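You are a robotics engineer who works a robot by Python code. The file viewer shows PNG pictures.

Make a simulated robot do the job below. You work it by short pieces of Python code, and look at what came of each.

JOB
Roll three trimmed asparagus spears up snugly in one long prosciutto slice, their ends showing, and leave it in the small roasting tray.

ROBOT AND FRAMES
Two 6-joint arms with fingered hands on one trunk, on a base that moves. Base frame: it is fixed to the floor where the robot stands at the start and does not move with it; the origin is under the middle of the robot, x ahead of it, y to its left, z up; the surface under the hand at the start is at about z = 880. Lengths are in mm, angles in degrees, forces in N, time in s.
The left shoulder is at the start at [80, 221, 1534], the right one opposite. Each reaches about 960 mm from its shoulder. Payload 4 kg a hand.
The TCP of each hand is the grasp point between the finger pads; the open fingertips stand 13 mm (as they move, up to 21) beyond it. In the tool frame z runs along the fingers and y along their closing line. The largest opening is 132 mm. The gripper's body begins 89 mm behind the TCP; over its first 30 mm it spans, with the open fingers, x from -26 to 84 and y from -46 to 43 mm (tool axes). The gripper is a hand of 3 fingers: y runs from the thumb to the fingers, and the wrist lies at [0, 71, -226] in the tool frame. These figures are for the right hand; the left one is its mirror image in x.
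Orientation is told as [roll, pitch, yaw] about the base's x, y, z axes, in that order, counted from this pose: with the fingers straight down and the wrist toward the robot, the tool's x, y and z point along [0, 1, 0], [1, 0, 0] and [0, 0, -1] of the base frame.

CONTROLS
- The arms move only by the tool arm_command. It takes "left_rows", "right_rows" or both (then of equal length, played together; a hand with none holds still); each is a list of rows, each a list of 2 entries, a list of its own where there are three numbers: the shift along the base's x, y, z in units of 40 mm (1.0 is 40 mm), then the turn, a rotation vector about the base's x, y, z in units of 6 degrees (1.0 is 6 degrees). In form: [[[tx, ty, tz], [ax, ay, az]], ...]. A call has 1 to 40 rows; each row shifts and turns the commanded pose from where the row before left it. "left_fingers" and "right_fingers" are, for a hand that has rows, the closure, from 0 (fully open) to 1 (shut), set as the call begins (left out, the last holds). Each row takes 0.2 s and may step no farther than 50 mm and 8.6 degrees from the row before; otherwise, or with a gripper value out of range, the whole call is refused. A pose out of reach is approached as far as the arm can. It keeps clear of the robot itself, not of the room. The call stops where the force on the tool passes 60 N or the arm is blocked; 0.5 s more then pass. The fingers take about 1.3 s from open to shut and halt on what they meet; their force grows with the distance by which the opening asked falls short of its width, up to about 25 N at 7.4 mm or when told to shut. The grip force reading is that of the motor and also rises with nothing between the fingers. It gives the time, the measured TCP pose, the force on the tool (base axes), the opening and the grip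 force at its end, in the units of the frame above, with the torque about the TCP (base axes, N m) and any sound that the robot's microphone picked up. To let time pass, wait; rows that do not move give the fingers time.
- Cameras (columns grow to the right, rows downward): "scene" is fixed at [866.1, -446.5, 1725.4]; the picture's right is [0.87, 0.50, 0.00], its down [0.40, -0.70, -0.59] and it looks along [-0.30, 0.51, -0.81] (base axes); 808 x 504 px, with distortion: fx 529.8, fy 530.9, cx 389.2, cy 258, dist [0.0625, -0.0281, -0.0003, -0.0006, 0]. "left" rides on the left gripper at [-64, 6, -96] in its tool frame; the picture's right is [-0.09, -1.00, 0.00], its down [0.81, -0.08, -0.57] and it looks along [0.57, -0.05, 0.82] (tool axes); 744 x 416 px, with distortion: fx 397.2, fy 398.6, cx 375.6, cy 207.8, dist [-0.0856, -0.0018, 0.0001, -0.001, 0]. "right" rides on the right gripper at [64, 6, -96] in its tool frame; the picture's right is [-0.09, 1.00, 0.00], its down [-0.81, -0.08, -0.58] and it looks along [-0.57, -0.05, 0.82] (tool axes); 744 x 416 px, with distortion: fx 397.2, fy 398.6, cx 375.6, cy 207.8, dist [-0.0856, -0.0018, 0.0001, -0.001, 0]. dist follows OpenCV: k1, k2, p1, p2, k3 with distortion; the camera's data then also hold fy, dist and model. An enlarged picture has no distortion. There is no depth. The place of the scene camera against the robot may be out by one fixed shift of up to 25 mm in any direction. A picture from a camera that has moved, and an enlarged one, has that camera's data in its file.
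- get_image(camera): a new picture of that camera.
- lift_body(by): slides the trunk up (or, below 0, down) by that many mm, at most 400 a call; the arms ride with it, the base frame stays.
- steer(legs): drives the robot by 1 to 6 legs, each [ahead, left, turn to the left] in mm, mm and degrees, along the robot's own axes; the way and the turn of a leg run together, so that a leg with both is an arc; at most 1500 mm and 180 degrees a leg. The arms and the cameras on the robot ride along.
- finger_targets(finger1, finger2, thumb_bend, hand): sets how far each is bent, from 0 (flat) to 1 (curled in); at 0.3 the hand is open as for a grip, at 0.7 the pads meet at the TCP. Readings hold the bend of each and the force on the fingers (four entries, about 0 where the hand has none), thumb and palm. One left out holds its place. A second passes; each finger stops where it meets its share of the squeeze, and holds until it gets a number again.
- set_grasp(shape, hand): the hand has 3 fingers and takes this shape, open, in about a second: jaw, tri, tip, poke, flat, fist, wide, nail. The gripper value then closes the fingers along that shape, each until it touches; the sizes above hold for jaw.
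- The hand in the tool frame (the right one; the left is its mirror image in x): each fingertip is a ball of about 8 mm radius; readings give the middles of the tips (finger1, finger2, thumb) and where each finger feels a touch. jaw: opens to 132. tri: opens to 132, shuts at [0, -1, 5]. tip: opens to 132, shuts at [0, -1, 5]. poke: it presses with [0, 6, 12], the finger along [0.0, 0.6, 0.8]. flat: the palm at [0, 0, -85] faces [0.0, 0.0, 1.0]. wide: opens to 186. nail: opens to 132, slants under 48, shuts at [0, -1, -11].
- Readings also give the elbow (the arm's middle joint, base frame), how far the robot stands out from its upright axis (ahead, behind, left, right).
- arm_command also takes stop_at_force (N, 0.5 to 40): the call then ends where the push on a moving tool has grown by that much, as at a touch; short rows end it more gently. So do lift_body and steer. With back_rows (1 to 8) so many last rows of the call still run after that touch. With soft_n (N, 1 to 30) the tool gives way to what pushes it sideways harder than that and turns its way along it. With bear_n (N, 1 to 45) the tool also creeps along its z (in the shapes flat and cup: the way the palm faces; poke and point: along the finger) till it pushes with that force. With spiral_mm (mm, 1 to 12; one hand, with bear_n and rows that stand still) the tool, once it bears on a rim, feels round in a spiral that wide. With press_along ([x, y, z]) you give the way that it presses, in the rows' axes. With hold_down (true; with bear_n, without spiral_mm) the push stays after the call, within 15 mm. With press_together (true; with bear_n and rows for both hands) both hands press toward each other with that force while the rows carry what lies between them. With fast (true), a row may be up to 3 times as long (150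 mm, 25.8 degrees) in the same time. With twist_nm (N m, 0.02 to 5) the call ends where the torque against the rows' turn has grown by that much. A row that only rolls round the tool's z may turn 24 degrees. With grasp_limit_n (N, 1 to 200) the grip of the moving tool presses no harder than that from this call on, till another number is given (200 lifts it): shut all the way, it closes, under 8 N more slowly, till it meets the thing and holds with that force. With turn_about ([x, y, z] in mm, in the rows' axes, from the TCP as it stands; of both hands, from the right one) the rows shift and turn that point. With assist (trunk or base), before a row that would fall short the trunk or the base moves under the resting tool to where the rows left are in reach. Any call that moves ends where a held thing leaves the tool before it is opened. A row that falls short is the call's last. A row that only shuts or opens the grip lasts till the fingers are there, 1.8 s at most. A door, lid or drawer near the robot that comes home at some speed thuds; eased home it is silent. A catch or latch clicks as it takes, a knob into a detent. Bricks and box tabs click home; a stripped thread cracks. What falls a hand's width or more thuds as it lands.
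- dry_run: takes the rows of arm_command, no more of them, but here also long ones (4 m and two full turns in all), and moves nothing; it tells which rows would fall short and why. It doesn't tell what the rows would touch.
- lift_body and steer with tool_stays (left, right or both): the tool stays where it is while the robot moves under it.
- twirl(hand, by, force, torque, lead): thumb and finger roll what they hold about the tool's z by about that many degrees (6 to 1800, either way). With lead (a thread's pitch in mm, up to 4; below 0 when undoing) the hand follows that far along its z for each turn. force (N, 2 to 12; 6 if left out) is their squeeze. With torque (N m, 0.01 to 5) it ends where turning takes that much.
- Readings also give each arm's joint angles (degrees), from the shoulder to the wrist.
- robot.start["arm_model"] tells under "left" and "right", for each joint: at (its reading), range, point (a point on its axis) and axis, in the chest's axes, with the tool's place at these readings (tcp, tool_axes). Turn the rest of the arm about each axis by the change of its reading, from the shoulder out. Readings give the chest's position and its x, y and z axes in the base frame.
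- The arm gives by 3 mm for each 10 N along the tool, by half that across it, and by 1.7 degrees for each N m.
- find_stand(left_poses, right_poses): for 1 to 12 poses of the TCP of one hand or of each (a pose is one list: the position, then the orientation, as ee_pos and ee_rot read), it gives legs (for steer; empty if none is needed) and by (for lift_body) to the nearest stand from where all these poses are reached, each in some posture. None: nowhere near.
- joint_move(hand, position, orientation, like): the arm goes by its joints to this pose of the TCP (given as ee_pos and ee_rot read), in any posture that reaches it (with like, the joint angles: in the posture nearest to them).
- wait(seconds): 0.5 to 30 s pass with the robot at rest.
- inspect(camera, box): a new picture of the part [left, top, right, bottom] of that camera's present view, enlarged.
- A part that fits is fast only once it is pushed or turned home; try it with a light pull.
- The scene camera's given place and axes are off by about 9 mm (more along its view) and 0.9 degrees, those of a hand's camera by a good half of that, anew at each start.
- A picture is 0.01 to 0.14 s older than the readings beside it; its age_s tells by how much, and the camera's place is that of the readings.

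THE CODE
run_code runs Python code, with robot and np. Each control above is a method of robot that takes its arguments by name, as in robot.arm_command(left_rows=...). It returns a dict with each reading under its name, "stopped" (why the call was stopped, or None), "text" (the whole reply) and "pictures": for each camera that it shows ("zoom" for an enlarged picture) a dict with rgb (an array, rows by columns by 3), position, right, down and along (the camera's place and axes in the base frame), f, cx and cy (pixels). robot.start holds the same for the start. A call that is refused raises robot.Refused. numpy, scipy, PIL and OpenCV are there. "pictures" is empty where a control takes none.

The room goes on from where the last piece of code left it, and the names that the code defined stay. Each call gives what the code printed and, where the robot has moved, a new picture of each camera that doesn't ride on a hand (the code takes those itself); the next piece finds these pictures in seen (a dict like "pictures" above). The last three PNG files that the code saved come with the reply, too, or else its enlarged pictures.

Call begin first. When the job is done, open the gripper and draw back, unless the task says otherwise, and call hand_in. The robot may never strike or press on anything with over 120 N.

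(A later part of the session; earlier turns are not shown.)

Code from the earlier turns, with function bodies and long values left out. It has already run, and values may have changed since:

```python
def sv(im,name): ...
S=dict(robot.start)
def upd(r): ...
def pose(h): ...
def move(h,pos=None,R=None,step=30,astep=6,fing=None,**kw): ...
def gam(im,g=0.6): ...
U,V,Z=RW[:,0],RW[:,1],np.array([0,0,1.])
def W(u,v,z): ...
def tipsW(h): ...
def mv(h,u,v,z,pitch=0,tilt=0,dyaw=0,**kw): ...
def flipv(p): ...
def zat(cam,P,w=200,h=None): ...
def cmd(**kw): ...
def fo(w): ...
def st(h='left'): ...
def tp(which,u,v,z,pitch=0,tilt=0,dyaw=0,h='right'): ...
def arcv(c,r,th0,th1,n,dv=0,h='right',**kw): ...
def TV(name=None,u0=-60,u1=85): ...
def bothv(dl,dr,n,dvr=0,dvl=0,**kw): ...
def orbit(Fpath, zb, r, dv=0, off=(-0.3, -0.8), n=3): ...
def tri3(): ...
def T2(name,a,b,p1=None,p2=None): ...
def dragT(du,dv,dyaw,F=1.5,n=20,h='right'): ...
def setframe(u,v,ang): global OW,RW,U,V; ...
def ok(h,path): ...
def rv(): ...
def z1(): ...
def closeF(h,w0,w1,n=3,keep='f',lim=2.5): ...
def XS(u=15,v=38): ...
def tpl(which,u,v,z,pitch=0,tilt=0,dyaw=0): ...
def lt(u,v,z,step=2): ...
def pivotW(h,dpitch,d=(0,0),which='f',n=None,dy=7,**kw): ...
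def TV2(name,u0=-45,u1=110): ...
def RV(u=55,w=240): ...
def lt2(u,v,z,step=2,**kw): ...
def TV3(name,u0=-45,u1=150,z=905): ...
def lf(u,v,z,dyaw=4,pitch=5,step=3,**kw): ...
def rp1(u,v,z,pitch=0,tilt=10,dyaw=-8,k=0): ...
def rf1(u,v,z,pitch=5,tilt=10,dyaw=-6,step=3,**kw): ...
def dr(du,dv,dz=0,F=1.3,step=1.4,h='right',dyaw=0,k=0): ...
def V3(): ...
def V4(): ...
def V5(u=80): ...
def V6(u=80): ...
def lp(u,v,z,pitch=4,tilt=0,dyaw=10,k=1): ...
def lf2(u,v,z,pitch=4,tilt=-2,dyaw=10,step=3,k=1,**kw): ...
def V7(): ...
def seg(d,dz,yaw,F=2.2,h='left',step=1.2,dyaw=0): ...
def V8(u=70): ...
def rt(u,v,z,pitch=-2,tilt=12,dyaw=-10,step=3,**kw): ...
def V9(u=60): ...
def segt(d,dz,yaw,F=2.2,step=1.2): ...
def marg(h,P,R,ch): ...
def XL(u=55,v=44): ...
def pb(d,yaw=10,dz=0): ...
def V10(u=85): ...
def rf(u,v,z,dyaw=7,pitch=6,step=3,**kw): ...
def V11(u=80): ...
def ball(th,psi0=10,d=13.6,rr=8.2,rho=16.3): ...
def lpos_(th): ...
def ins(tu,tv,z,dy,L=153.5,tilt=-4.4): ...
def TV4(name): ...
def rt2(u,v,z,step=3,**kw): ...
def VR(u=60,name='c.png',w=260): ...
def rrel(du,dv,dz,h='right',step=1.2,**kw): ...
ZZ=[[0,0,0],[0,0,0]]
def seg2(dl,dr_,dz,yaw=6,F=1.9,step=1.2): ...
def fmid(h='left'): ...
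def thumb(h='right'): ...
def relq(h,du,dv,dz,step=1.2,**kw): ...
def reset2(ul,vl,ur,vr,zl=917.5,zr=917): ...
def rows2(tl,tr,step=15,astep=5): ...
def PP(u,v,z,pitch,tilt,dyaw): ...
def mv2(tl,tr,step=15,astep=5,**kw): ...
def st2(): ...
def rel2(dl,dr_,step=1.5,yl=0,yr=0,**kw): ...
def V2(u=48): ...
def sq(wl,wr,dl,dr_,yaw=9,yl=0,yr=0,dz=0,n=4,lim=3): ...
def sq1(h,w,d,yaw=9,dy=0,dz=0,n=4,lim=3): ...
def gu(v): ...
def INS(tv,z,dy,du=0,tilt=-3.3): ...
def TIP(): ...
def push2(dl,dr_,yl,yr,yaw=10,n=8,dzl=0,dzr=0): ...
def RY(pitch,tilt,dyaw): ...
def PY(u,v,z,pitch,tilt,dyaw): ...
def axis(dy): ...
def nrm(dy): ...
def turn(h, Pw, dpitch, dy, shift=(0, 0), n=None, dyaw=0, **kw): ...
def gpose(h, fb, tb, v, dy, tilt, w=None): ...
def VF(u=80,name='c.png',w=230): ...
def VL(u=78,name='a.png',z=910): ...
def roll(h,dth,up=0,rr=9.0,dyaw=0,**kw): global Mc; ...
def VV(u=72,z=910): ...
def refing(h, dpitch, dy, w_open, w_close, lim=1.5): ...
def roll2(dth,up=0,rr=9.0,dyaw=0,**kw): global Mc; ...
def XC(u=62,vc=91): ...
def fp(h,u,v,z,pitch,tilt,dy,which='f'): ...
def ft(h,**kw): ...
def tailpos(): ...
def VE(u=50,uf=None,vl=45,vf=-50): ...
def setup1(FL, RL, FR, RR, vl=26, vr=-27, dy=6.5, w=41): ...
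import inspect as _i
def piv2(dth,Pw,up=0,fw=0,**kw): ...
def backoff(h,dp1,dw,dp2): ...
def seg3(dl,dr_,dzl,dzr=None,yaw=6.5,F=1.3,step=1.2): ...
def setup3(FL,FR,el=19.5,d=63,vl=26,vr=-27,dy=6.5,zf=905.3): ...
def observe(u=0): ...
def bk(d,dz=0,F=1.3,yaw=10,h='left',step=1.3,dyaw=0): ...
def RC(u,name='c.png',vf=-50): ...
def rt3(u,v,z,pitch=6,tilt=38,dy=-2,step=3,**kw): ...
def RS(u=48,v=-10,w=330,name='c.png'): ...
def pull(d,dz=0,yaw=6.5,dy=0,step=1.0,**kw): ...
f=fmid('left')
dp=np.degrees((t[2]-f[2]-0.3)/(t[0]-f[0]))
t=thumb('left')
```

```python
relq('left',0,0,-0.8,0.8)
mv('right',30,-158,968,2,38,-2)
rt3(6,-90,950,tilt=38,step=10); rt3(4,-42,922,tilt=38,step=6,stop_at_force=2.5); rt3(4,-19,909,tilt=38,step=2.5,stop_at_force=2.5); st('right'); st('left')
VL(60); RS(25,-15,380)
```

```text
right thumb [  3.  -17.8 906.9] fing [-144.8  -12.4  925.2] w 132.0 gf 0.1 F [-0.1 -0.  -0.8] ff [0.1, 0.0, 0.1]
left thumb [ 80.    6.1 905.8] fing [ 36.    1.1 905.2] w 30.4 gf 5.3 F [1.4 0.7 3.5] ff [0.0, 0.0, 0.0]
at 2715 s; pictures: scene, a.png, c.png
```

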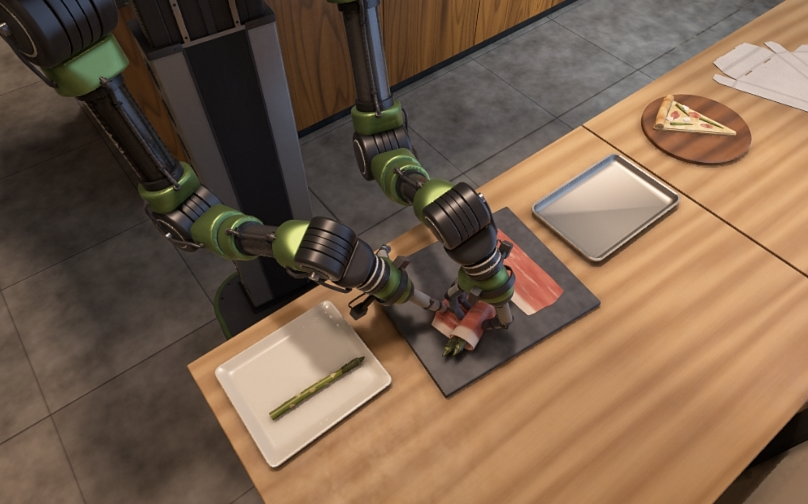

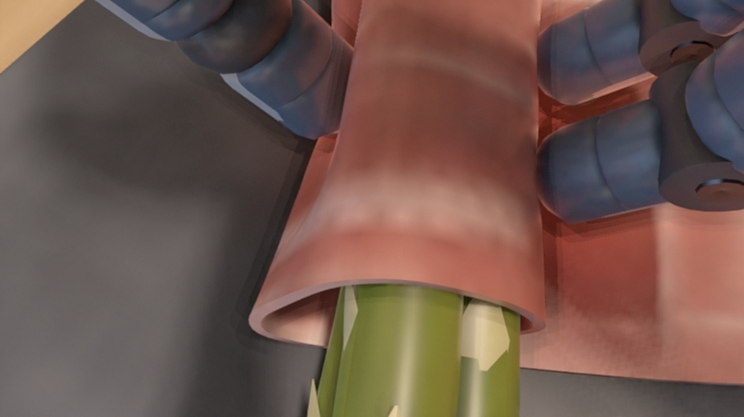

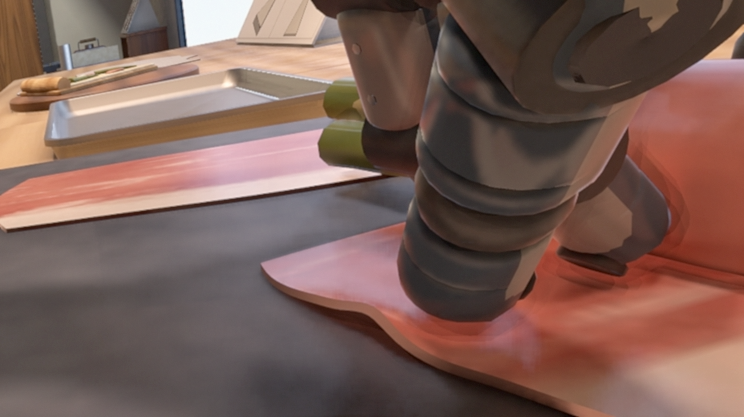

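```python
cmd(left_rows=[ZZ]*1,grasp_limit_n=4); st('left')
r=cmd(right_rows=[ZZ]*8,bear_n=5,press_along=[0,0,-1],hold_down=True); st('right')
pull(6,dz=0.3,yaw=6)
VL(64); RS(25,-15,380)
```

```text
left thumb [ 80.    6.2 905.6] fing [ 36.    1.1 905.5] w 31.6 gf 4.0 F [1.6 0.5 2.9] ff [0.0, 0.0, 0.0]
right thumb [  3.3 -18.  900.9] fing [-144.7  -12.9  918. ] w 132.0 gf 0.1 F [-0.6  0.8  4.3] ff [0.0, 0.1, 0.1]
left thumb [ 83.6   7.  904.5] fing [ 41.7   3.4 903.6] w 27.0 gf 3.9 F [-1.3  0.5  1.4] ff [0.0, 0.0, 0.1]
right thumb [  4.9 -16.5 901.2] fing [-143.2  -11.6  917.9] w 131.1 gf 0.1 F [0.1 0.9 5.6] ff [0.1, 0.0, 0.1]
at 2719 s; pictures: scene, a.png, c.png
```

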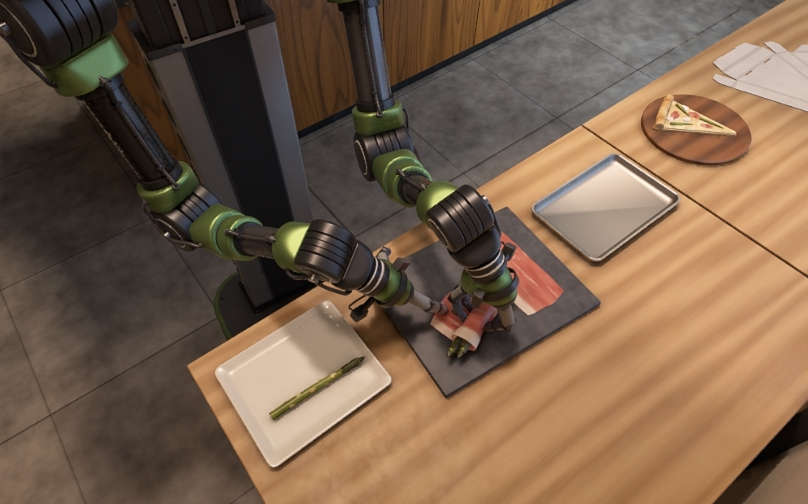

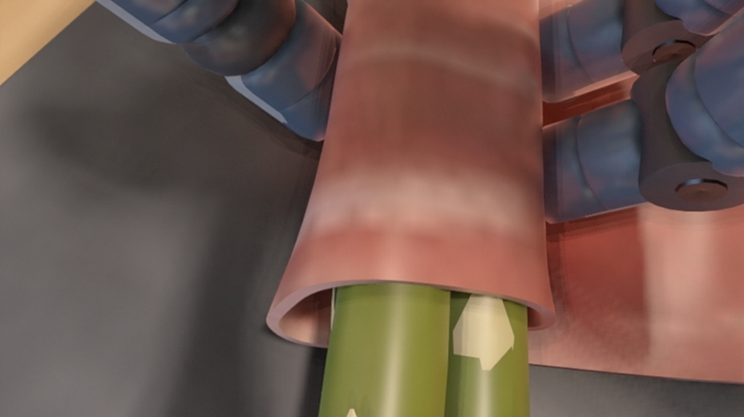

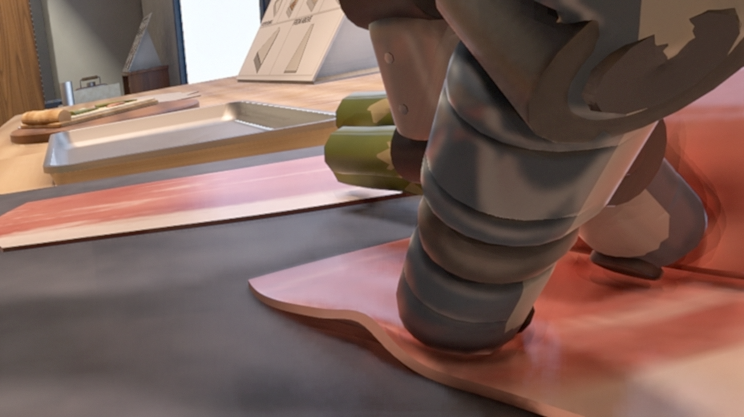

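```python
pull(5,dz=0.5,yaw=6)
upd(robot.wait(seconds=0.6)); st('left')
VL(68)
def SC(u=75,v=-55,z=908,w=70,name='b.png'):
    p=zat('scene',W(u,v,z),w); sv(gam(p['rgb'] if isinstance(p,dict) else p,0.8),name)
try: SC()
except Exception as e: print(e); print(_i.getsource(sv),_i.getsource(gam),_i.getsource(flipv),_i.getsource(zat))
```

```text
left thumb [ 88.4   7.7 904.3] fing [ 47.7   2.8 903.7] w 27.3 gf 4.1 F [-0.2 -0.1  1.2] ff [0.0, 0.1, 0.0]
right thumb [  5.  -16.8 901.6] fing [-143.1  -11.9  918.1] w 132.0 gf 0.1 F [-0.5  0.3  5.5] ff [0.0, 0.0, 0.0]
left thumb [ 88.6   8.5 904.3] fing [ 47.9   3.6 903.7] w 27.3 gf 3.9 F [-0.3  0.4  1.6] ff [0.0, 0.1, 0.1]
at 2721 s; pictures: scene, a.png, b.png
```

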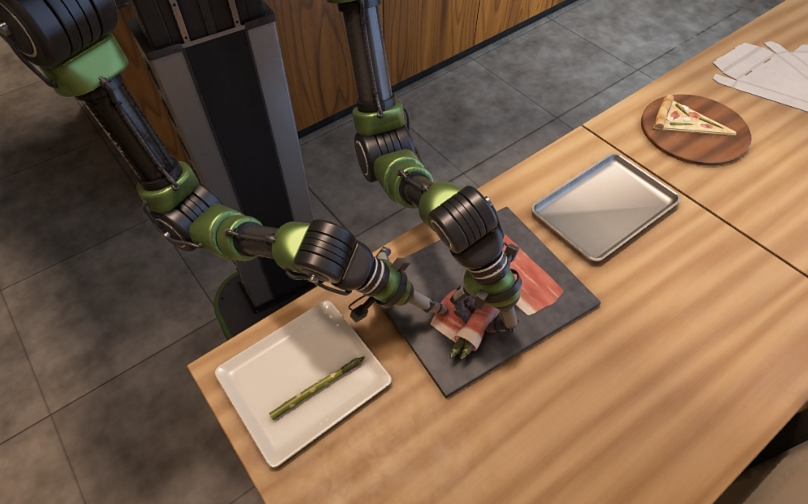

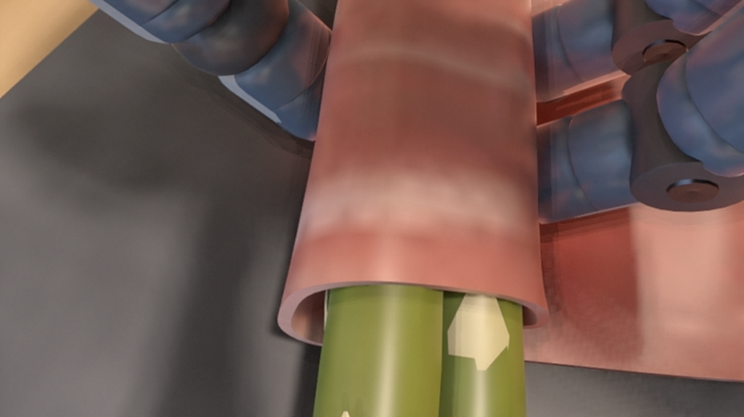

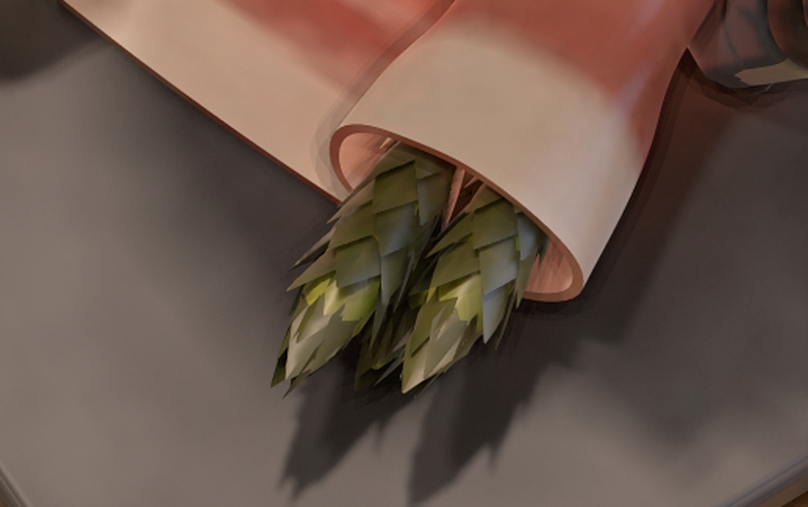

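```python
pull(5,dz=0.3,yaw=6)
upd(robot.wait(seconds=0.6)); st('left')
VL(73); SC(80)
```

```text
left thumb [ 91.9   8.6 906.9] fing [ 51.1   3.7 906.3] w 27.3 gf 3.7 F [-0.6 -0.5 -0.8] ff [0.0, 0.0, 0.1]
right thumb [  4.6 -16.8 901.6] fing [-143.5  -11.7  917.9] w 131.9 gf 0.1 F [ 0.1 -0.1  5.9] ff [0.0, 0.0, 0.0]
left thumb [ 94.4   8.3 905.2] fing [ 53.7   3.4 904.6] w 27.3 gf 4.2 F [-0.9 -0.6  0. ] ff [0.0, 0.1, 0.0]
at 2723 s; pictures: scene, a.png, b.png
```

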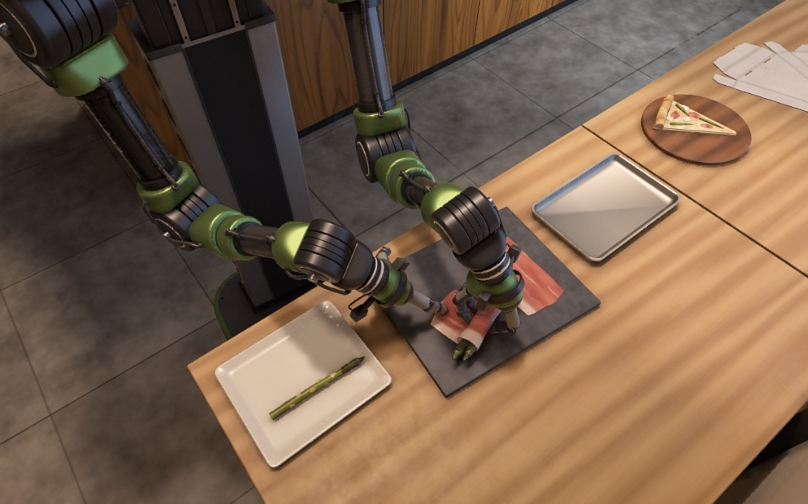

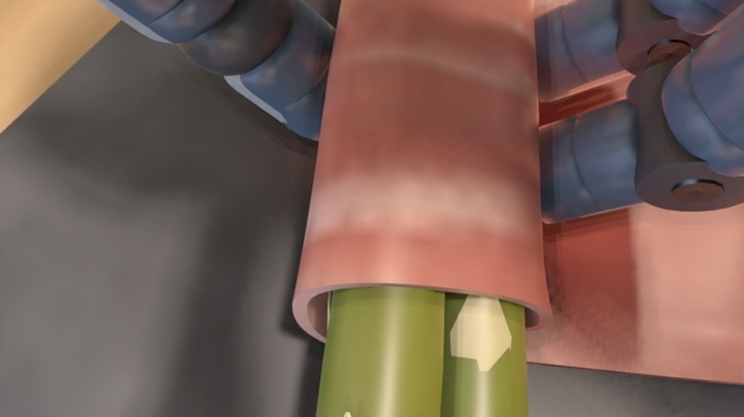

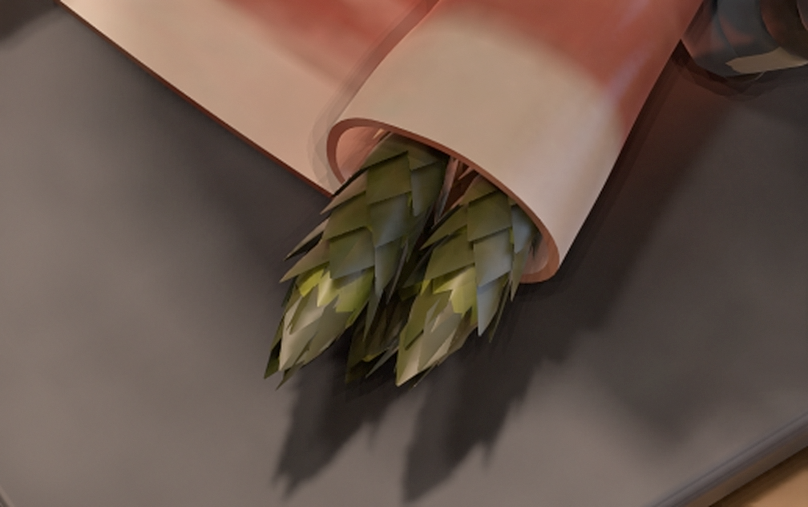

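```python
pull(3,dz=0,yaw=6,step=0.7)
upd(robot.wait(seconds=0.8)); st('left'); st('right')
VL(76); SC(82)
```

```text
left thumb [ 94.8   9.7 905.8] fing [ 54.1   4.7 905.2] w 27.3 gf 3.9 F [-1.4  0.2  0.8] ff [0.0, 0.0, 0.0]
right thumb [  4.5 -16.8 901.3] fing [-143.6  -11.4  917.8] w 131.9 gf 0.1 F [0.9 0.9 5.1] ff [0.0, 0.0, 0.1]
left thumb [ 95.3   9.5 906.1] fing [ 54.5   4.6 905.5] w 27.3 gf 3.7 F [-0.7  0.5  0.3] ff [0.1, 0.0, 0.1]
right thumb [  4.6 -16.8 901.3] fing [-143.5  -11.4  917.8] w 131.9 gf 0.1 F [0.9 1.1 5.5] ff [0.1, 0.0, 0.0]
at 2725 s; pictures: scene, a.png, b.png
```

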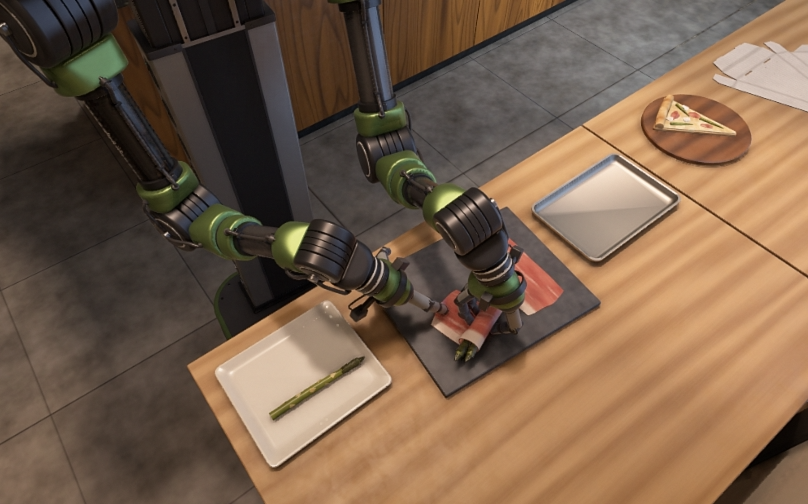

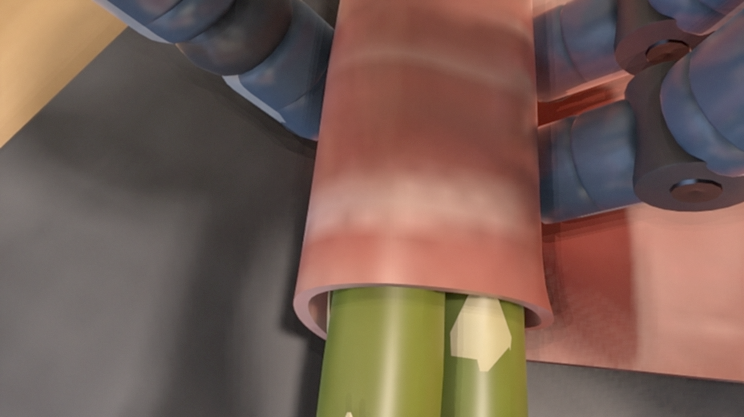

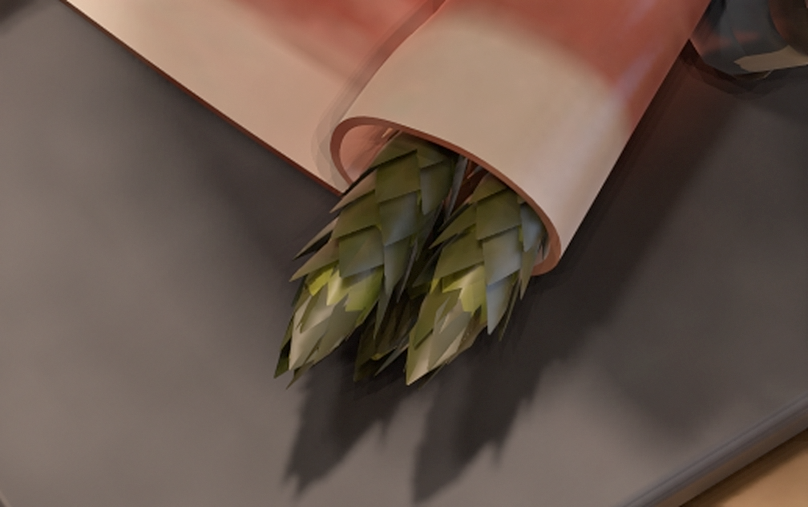

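```python
relq('left',-0.8,0,0,1)
relq('right',0,-4,10,3); rt3(14,-90,950,tilt=37,step=10)
mv('right',50,-158,965,2,39,-2); mv('right',72,-160,932,-5,42,0)
RC(82); VL(76); st('left')
```

```text
NOTE: ['right hand out of reach, approached as far as the arm can: row 2 (row 2: joint 6 at its end (1 is at the shoulder); short by 12.0 mm and 3.0 degrees)']
left thumb [ 94.7   9.4 905.7] fing [ 53.9   4.5 905.1] w 27.3 gf 4.5 F [-1.9 -0.5  1.1] ff [0.1, 0.1, 0.0]
at 2732 s; pictures: scene, c.png, a.png
```

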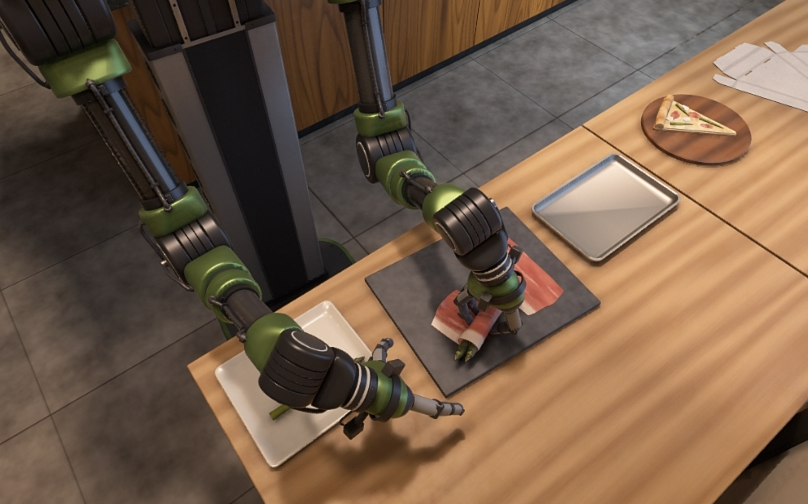

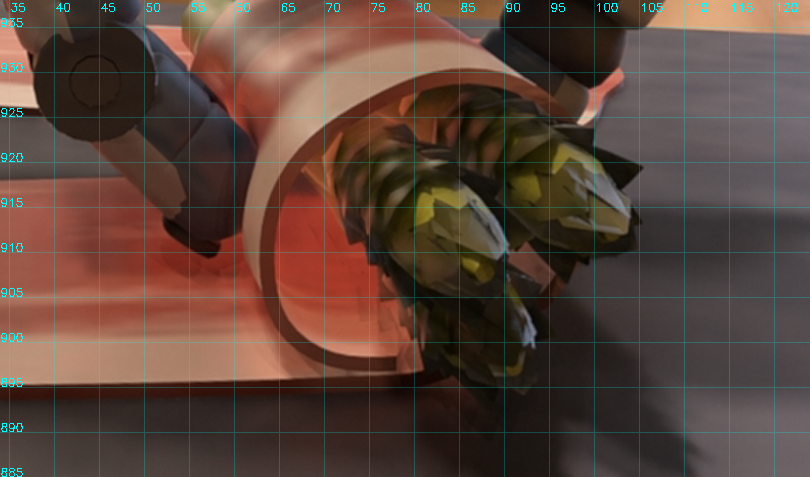

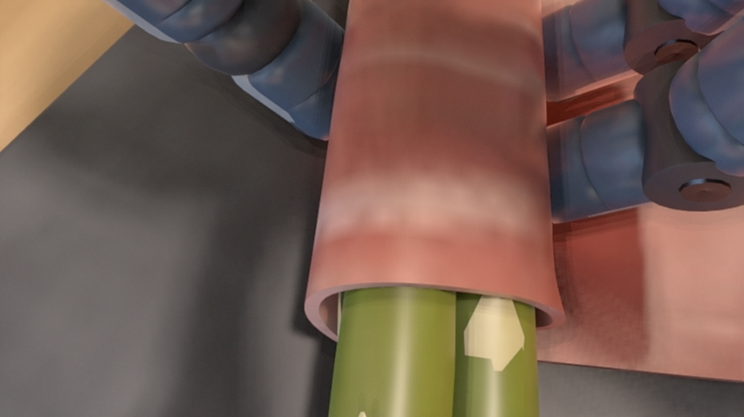

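```python
mv('right',40,-158,968,2,38,-2)
rt3(14,-80,948,tilt=36,step=10); rt3(14,-25,920,tilt=36,step=6,stop_at_force=2.5); rt3(14,-4,908,tilt=36,step=3,stop_at_force=2.5)
r=cmd(right_rows=[ZZ]*8,bear_n=5,press_along=[0,0,-1],hold_down=True); st('right')
b=S['left_bend']; print(b)
cmd(left_rows=[ZZ]*3,grasp_limit_n=1.2); st('left')
pull(5,dz=-0.3,yaw=6,step=0.8); upd(robot.wait(seconds=0.6)); st('left')
VL(80); SC(86)
```

```text
right thumb [ 12.1  -4.8 901.3] fing [-136.     0.   917.8] w 131.8 gf 0.0 F [-1.9 -0.4  4.9] ff [0.0, 0.0, 0.0]
[0.63, 0.64, 0.61]
left thumb [ 95.2   9.1 905.6] fing [ 53.5   4.8 905.3] w 26.5 gf 1.1 F [1.8 0.7 1.3] ff [0.0, 0.1, 0.0]
left thumb [ 98.7   8.7 904.1] fing [ 56.7   4.8 903.9] w 25.7 gf 0.8 F [-0.2  0.6  1. ] ff [0.0, 0.1, 0.0]
right thumb [ 12.4  -4.7 901. ] fing [-135.7   -0.1  917.5] w 131.8 gf 0.1 F [-2.3 -0.4  5. ] ff [0.1, 0.0, 0.1]
left thumb [ 99.    8.7 904.2] fing [ 57.    4.8 904. ] w 25.7 gf 1.2 F [-0.6  0.3  1.6] ff [0.0, 0.0, 0.0]
at 2747 s; pictures: scene, a.png, b.png
```

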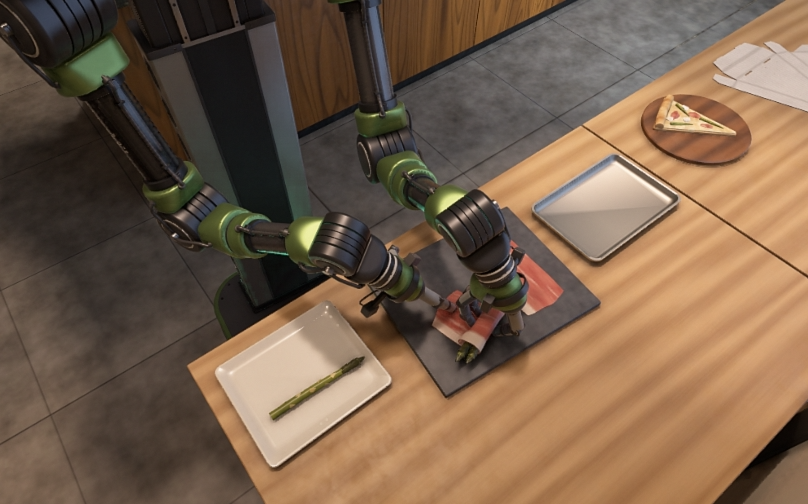

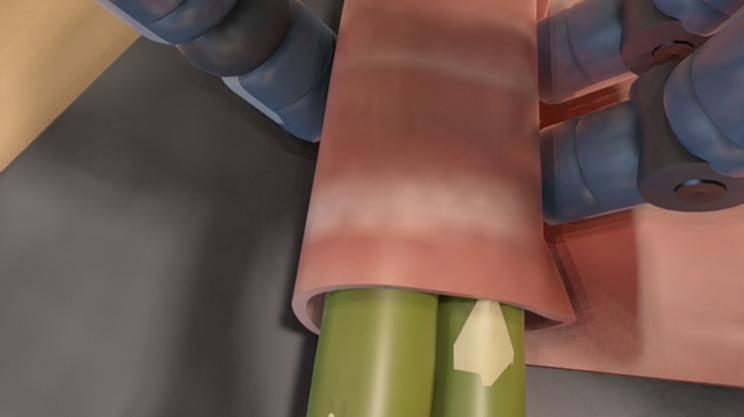

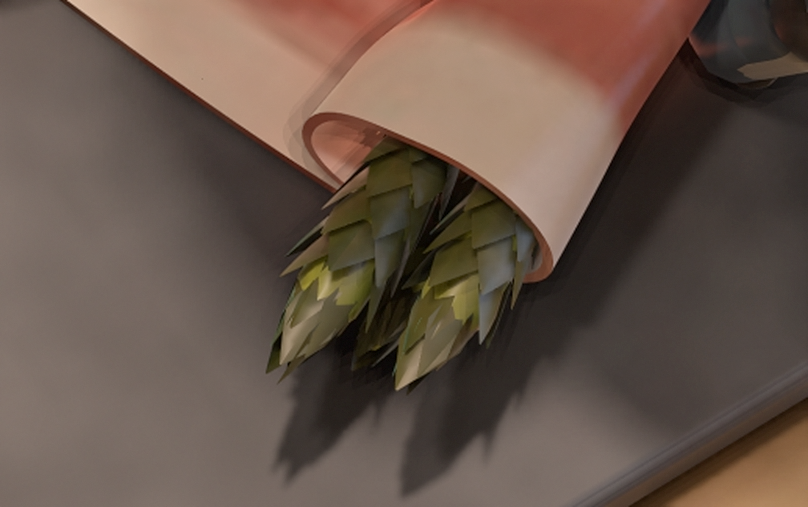

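```python
turn('left',thumb('left'),4,6,shift=(0,1.0),n=4); st('left')
turn('left',thumb('left'),3,6,shift=(0,0),n=3); upd(robot.wait(seconds=0.6)); st('left'); print(S['left_bend'])
VL(80); SC(86)
```

```text
left thumb [ 99.9   9.9 906.8] fing [ 58.    6.  909.6] w 25.6 gf 0.7 F [-0.4 -0.7 -0.1] ff [0.0, 0.1, 0.0]
left thumb [101.5   9.5 905.6] fing [ 59.8   5.7 910.6] w 25.6 gf 0.9 F [-1.1 -0.  -1.2] ff [0.0, 0.0, 0.1]
[0.62, 0.63, 0.62]
at 2754 s; pictures: scene, a.png, b.png
```

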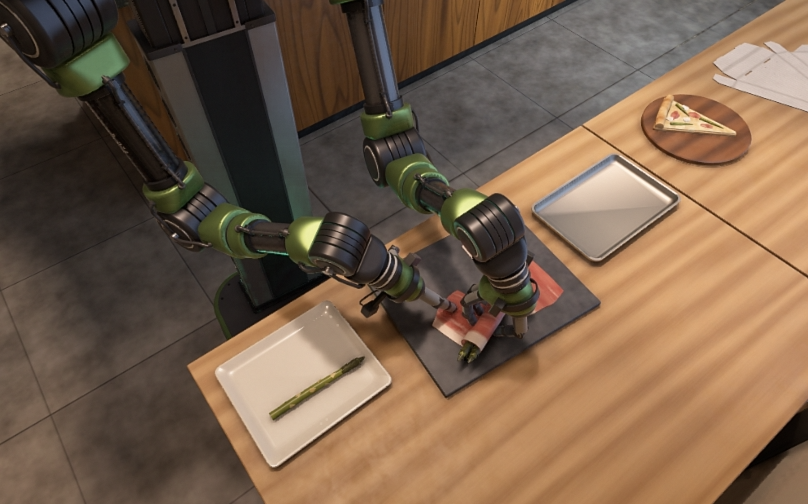

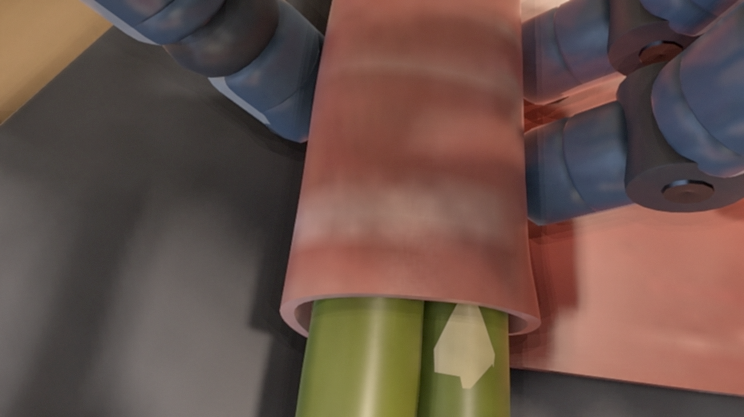

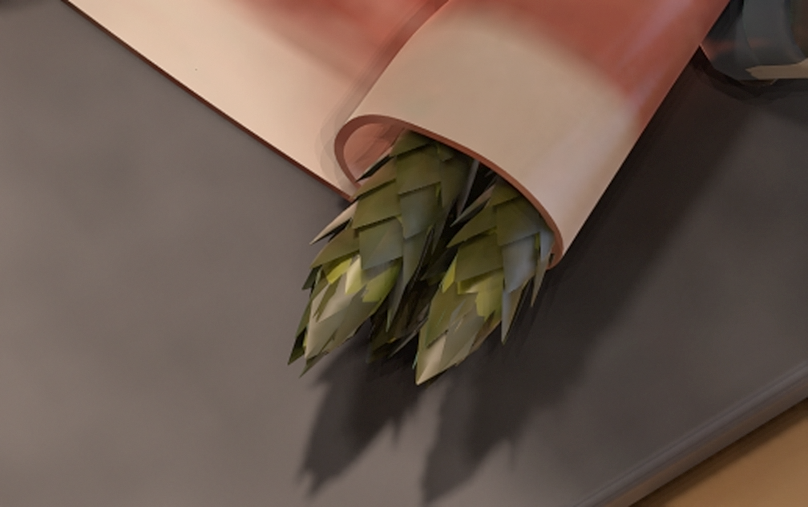

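```python
def unpin():
    relq('right',0,-4,10,3); p=thumb('right'); rt3(p[0],-90,950,tilt=37,step=10)
    mv('right',50,-158,965,2,39,-2); mv('right',72,-160,934,-5,41,-4)
unpin()
RC(86); VL(80); st('left')
```

```text
left thumb [101.5   9.8 905.9] fing [ 59.9   5.9 910.9] w 25.6 gf 1.4 F [-0.7 -1.  -0.7] ff [0.0, 0.0, 0.1]
at 2761 s; pictures: scene, c.png, a.png
```

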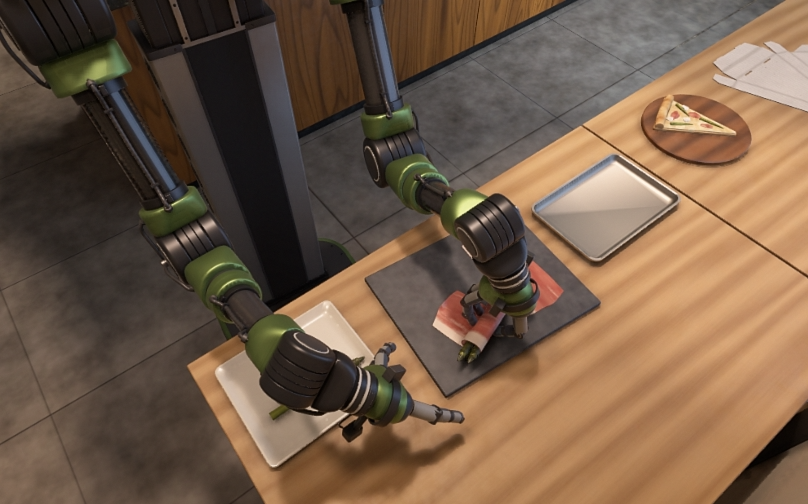

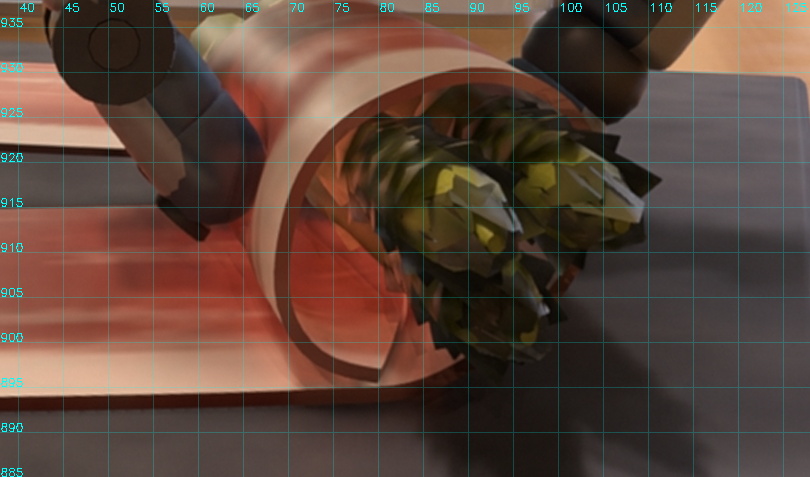

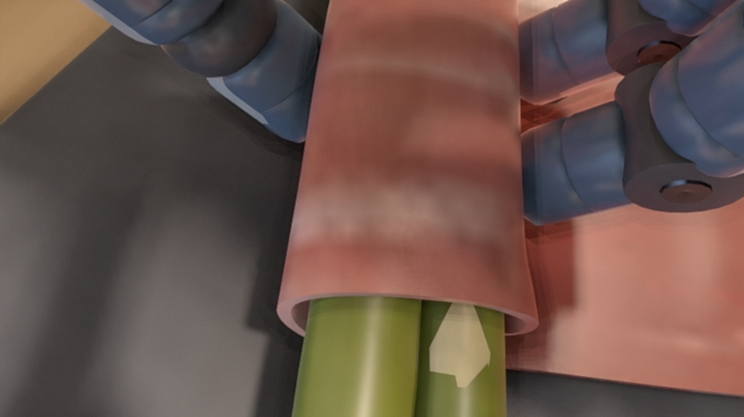

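```python
P,R=pose('left'); n=6
cmd(left_rows=[[list((nrm(6)*1.0+Z*-0.8)/n/40),list(axis(6)*-5/n/6)]]*n+[ZZ]*2,turn_about=list(W(*thumb('left'))-P),left_fingers=fo(22),grasp_limit_n=3)
st('left'); print(S['left_bend'])
RC(86); VL(80)
```

```text
left thumb [102.3   9.7 904.7] fing [ 61.8   5.2 905.6] w 26.3 gf 3.3 F [-1.4  0.1  0.5] ff [0.0, 0.0, 0.0]
[0.63, 0.63, 0.62]
at 2763 s; pictures: scene, c.png, a.png
```

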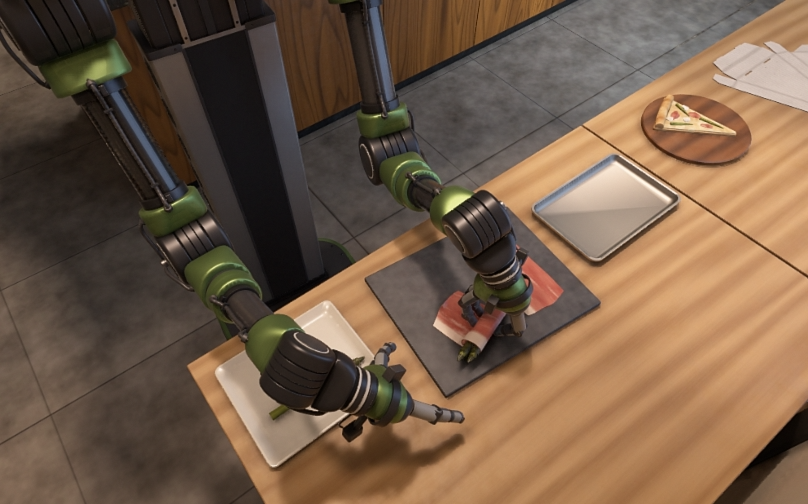

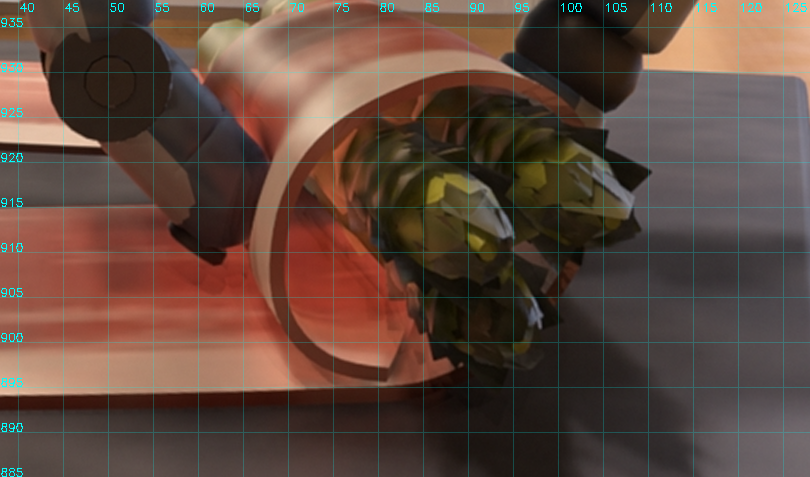

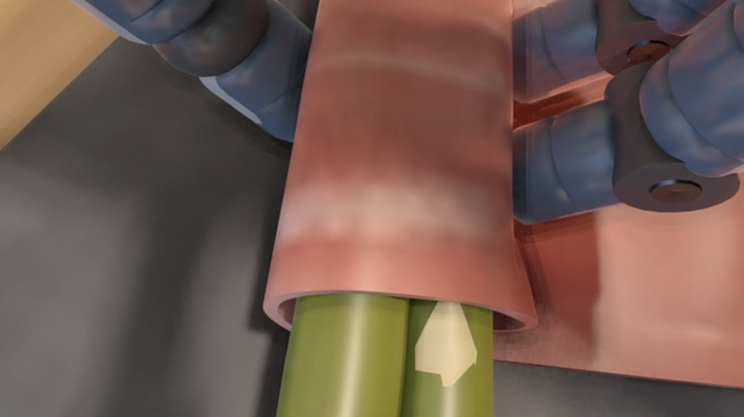

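```python
P,R=pose('left'); n=6
cmd(left_rows=[[list((nrm(6)*-2.0+Z*-0.5)/n/40),list(axis(6)*-8/n/6)]]*n+[ZZ]*2,turn_about=list(W(*fmid('left'))-P),left_fingers=fo(30),grasp_limit_n=1.2)
st('left'); print(S['left_bend'])
RC(84); VL(78)
```

```text
left thumb [101.5   9.3 909.5] fing [ 53.7   3.9 905.9] w 31.7 gf 0.1 F [0.8 0.2 0.1] ff [0.1, 0.0, 0.0]
[0.6, 0.61, 0.6]
at 2765 s; pictures: scene, c.png, a.png
```

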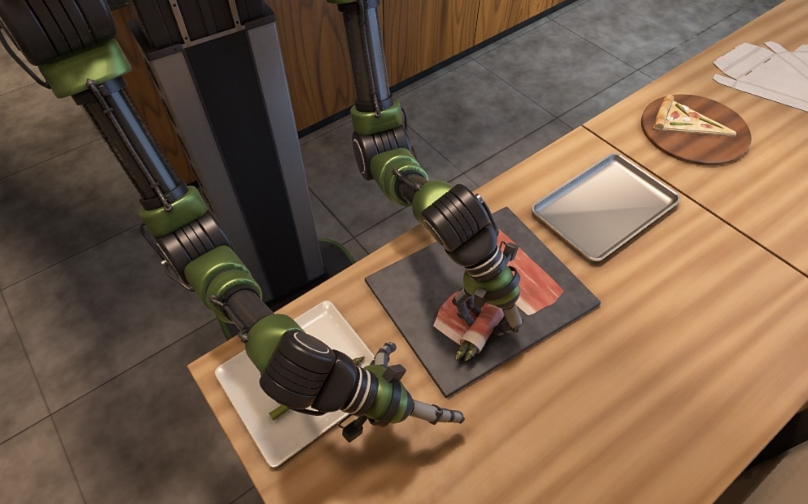

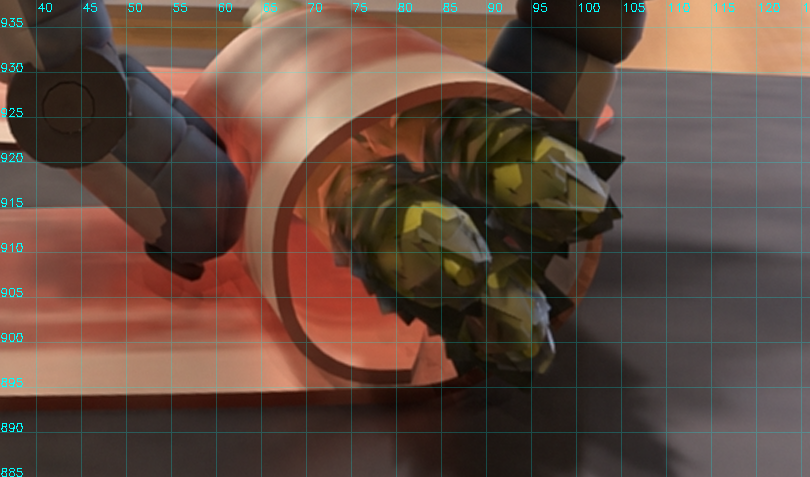

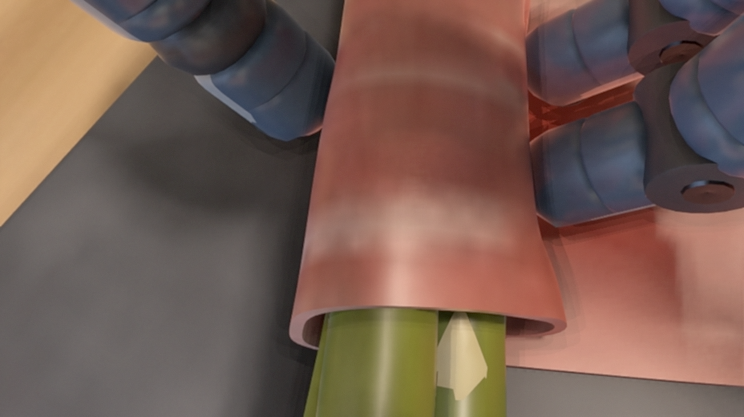

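```python
turn('left',fmid('left'),-5,6,shift=(-4.5,0),n=6); cmd(left_rows=[ZZ]*2)
st('left')
RC(84); VL(76)
```

```text
left thumb [ 98.3  10.5 913.3] fing [ 51.4   5.4 905.3] w 30.1 gf 0.0 F [-1.2 -0.2 -0.2] ff [0.1, 0.1, 0.0]
at 2767 s; pictures: scene, c.png, a.png
```

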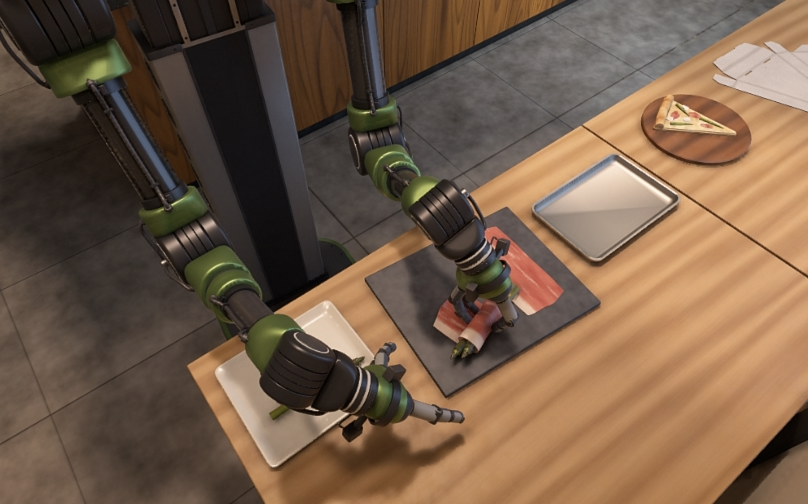

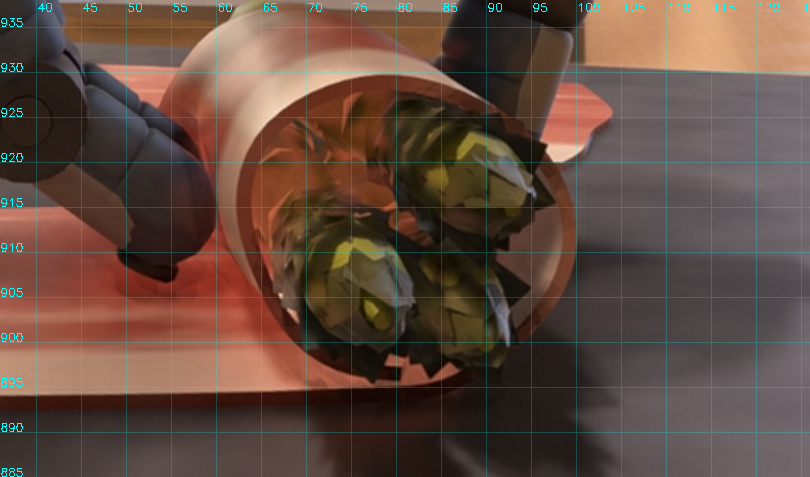

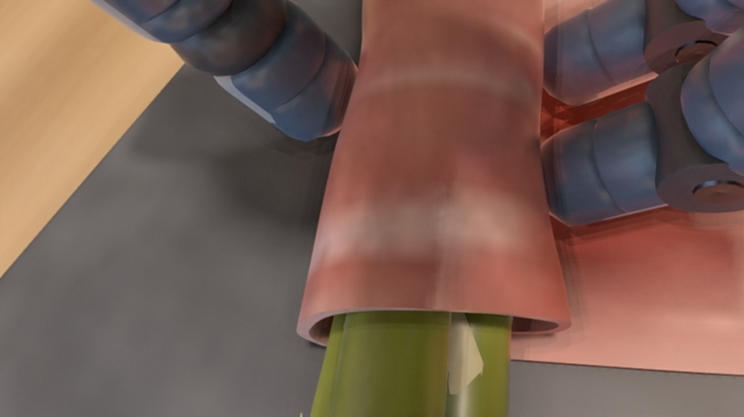

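```python
turn('left',fmid('left'),-6,6,shift=(-4.5,0),n=6); cmd(left_rows=[ZZ]*2); st('left')
sq1('left',44,-1,yaw=6,dz=3,lim=4,n=5); relq('left',0,0,28,5)
mv('left',60,70,978,0,-15,9,fing=0); mv('left',45,165,978,0,-42,9); mv('left',45,168,930,0,-42,9)
VE(68,80)
```

```text
left thumb [ 92.3   8.6 918. ] fing [ 47.5   4.6 904.2] w 31.4 gf 0.1 F [ 0.2  0.5 -0.2] ff [0.0, 0.1, 0.1]
at 2777 s; pictures: scene, a.png, b.png, c.png
```

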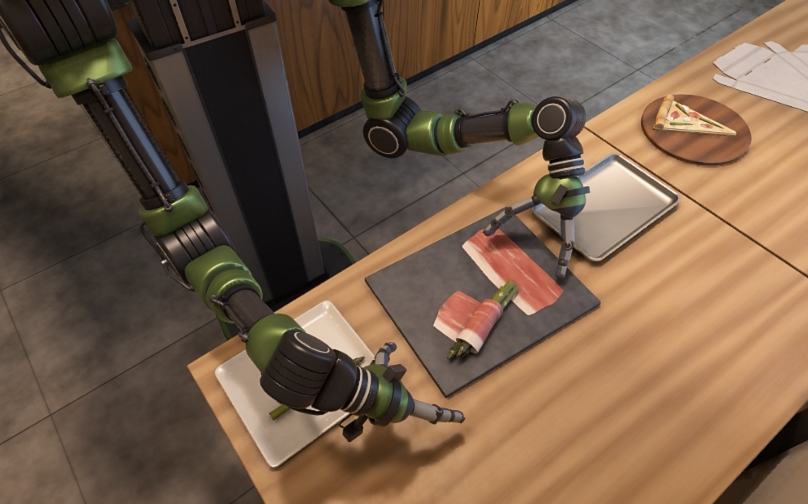

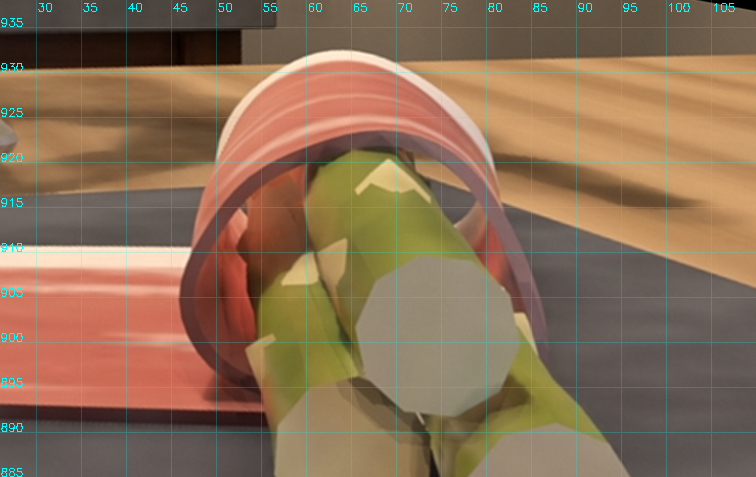

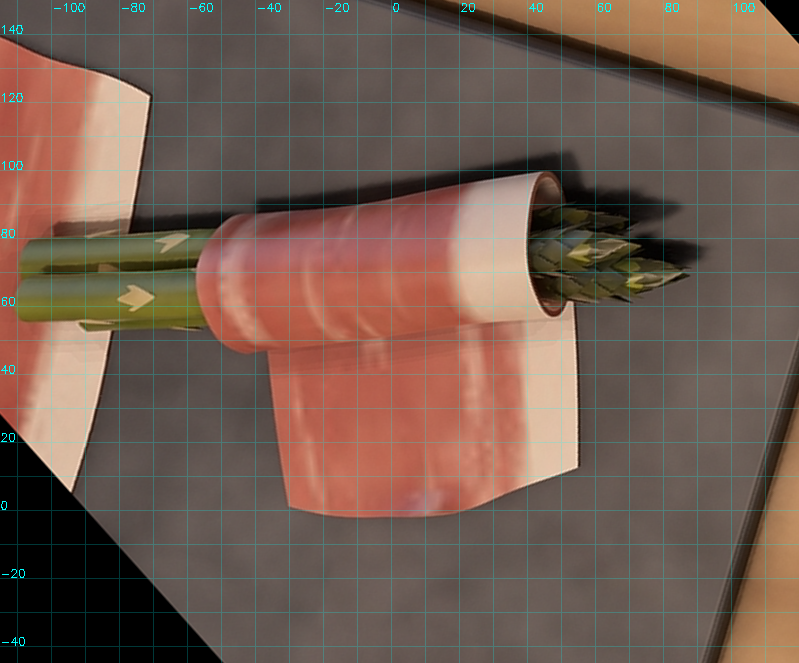

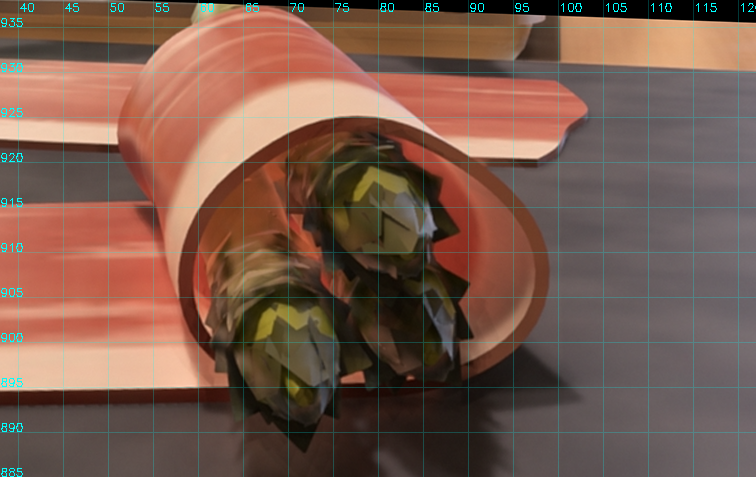

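```python
mv('left',45,168,978,0,-42,9,fing=fo(38)); mv('left',70,70,978,0,-10,7)
def stroke(ut,vt=6,w=38,dy=6,zt=905.8):
    cmd(left_rows=[ZZ]*4,left_fingers=fo(w),grasp_limit_n=4)
    move('left',*fp('left',ut,vt,937,2.2,0,dy,which='t'),step=8,astep=5,stop_at_force=3)
    t=thumb('left'); f=fmid('left'); dp=np.degrees((t[2]-f[2]-0.3)/(t[0]-f[0])); turn('left',(t+f)/2,dp,dy)
    t=thumb('left'); relq('left',ut-t[0],vt-t[1],925-t[2],3,stop_at_force=3)
    t=thumb('left'); relq('left',ut-t[0],0,911-t[2],1.5,stop_at_force=3); st('left')
    t=thumb('left'); relq('left',ut+0.5-t[0],0,zt-t[2],1.0,stop_at_force=3.5); st('left')
stroke(96)
RC(80); VL(72)
```

```text
left thumb [ 94.5   6.2 911.9] fing [ 39.    0.4 911.8] w 39.0 gf 0.1 F [ 0.   0.3 -0.1] ff [0.1, 0.0, 0.0]
left thumb [ 96.2   6.3 904.5] fing [ 40.6   0.5 904.4] w 39.0 gf 0.0 F [-0.1  0.2 -0.1] ff [0.0, 0.0, 0.1]
at 2790 s; pictures: scene, c.png, a.png
```

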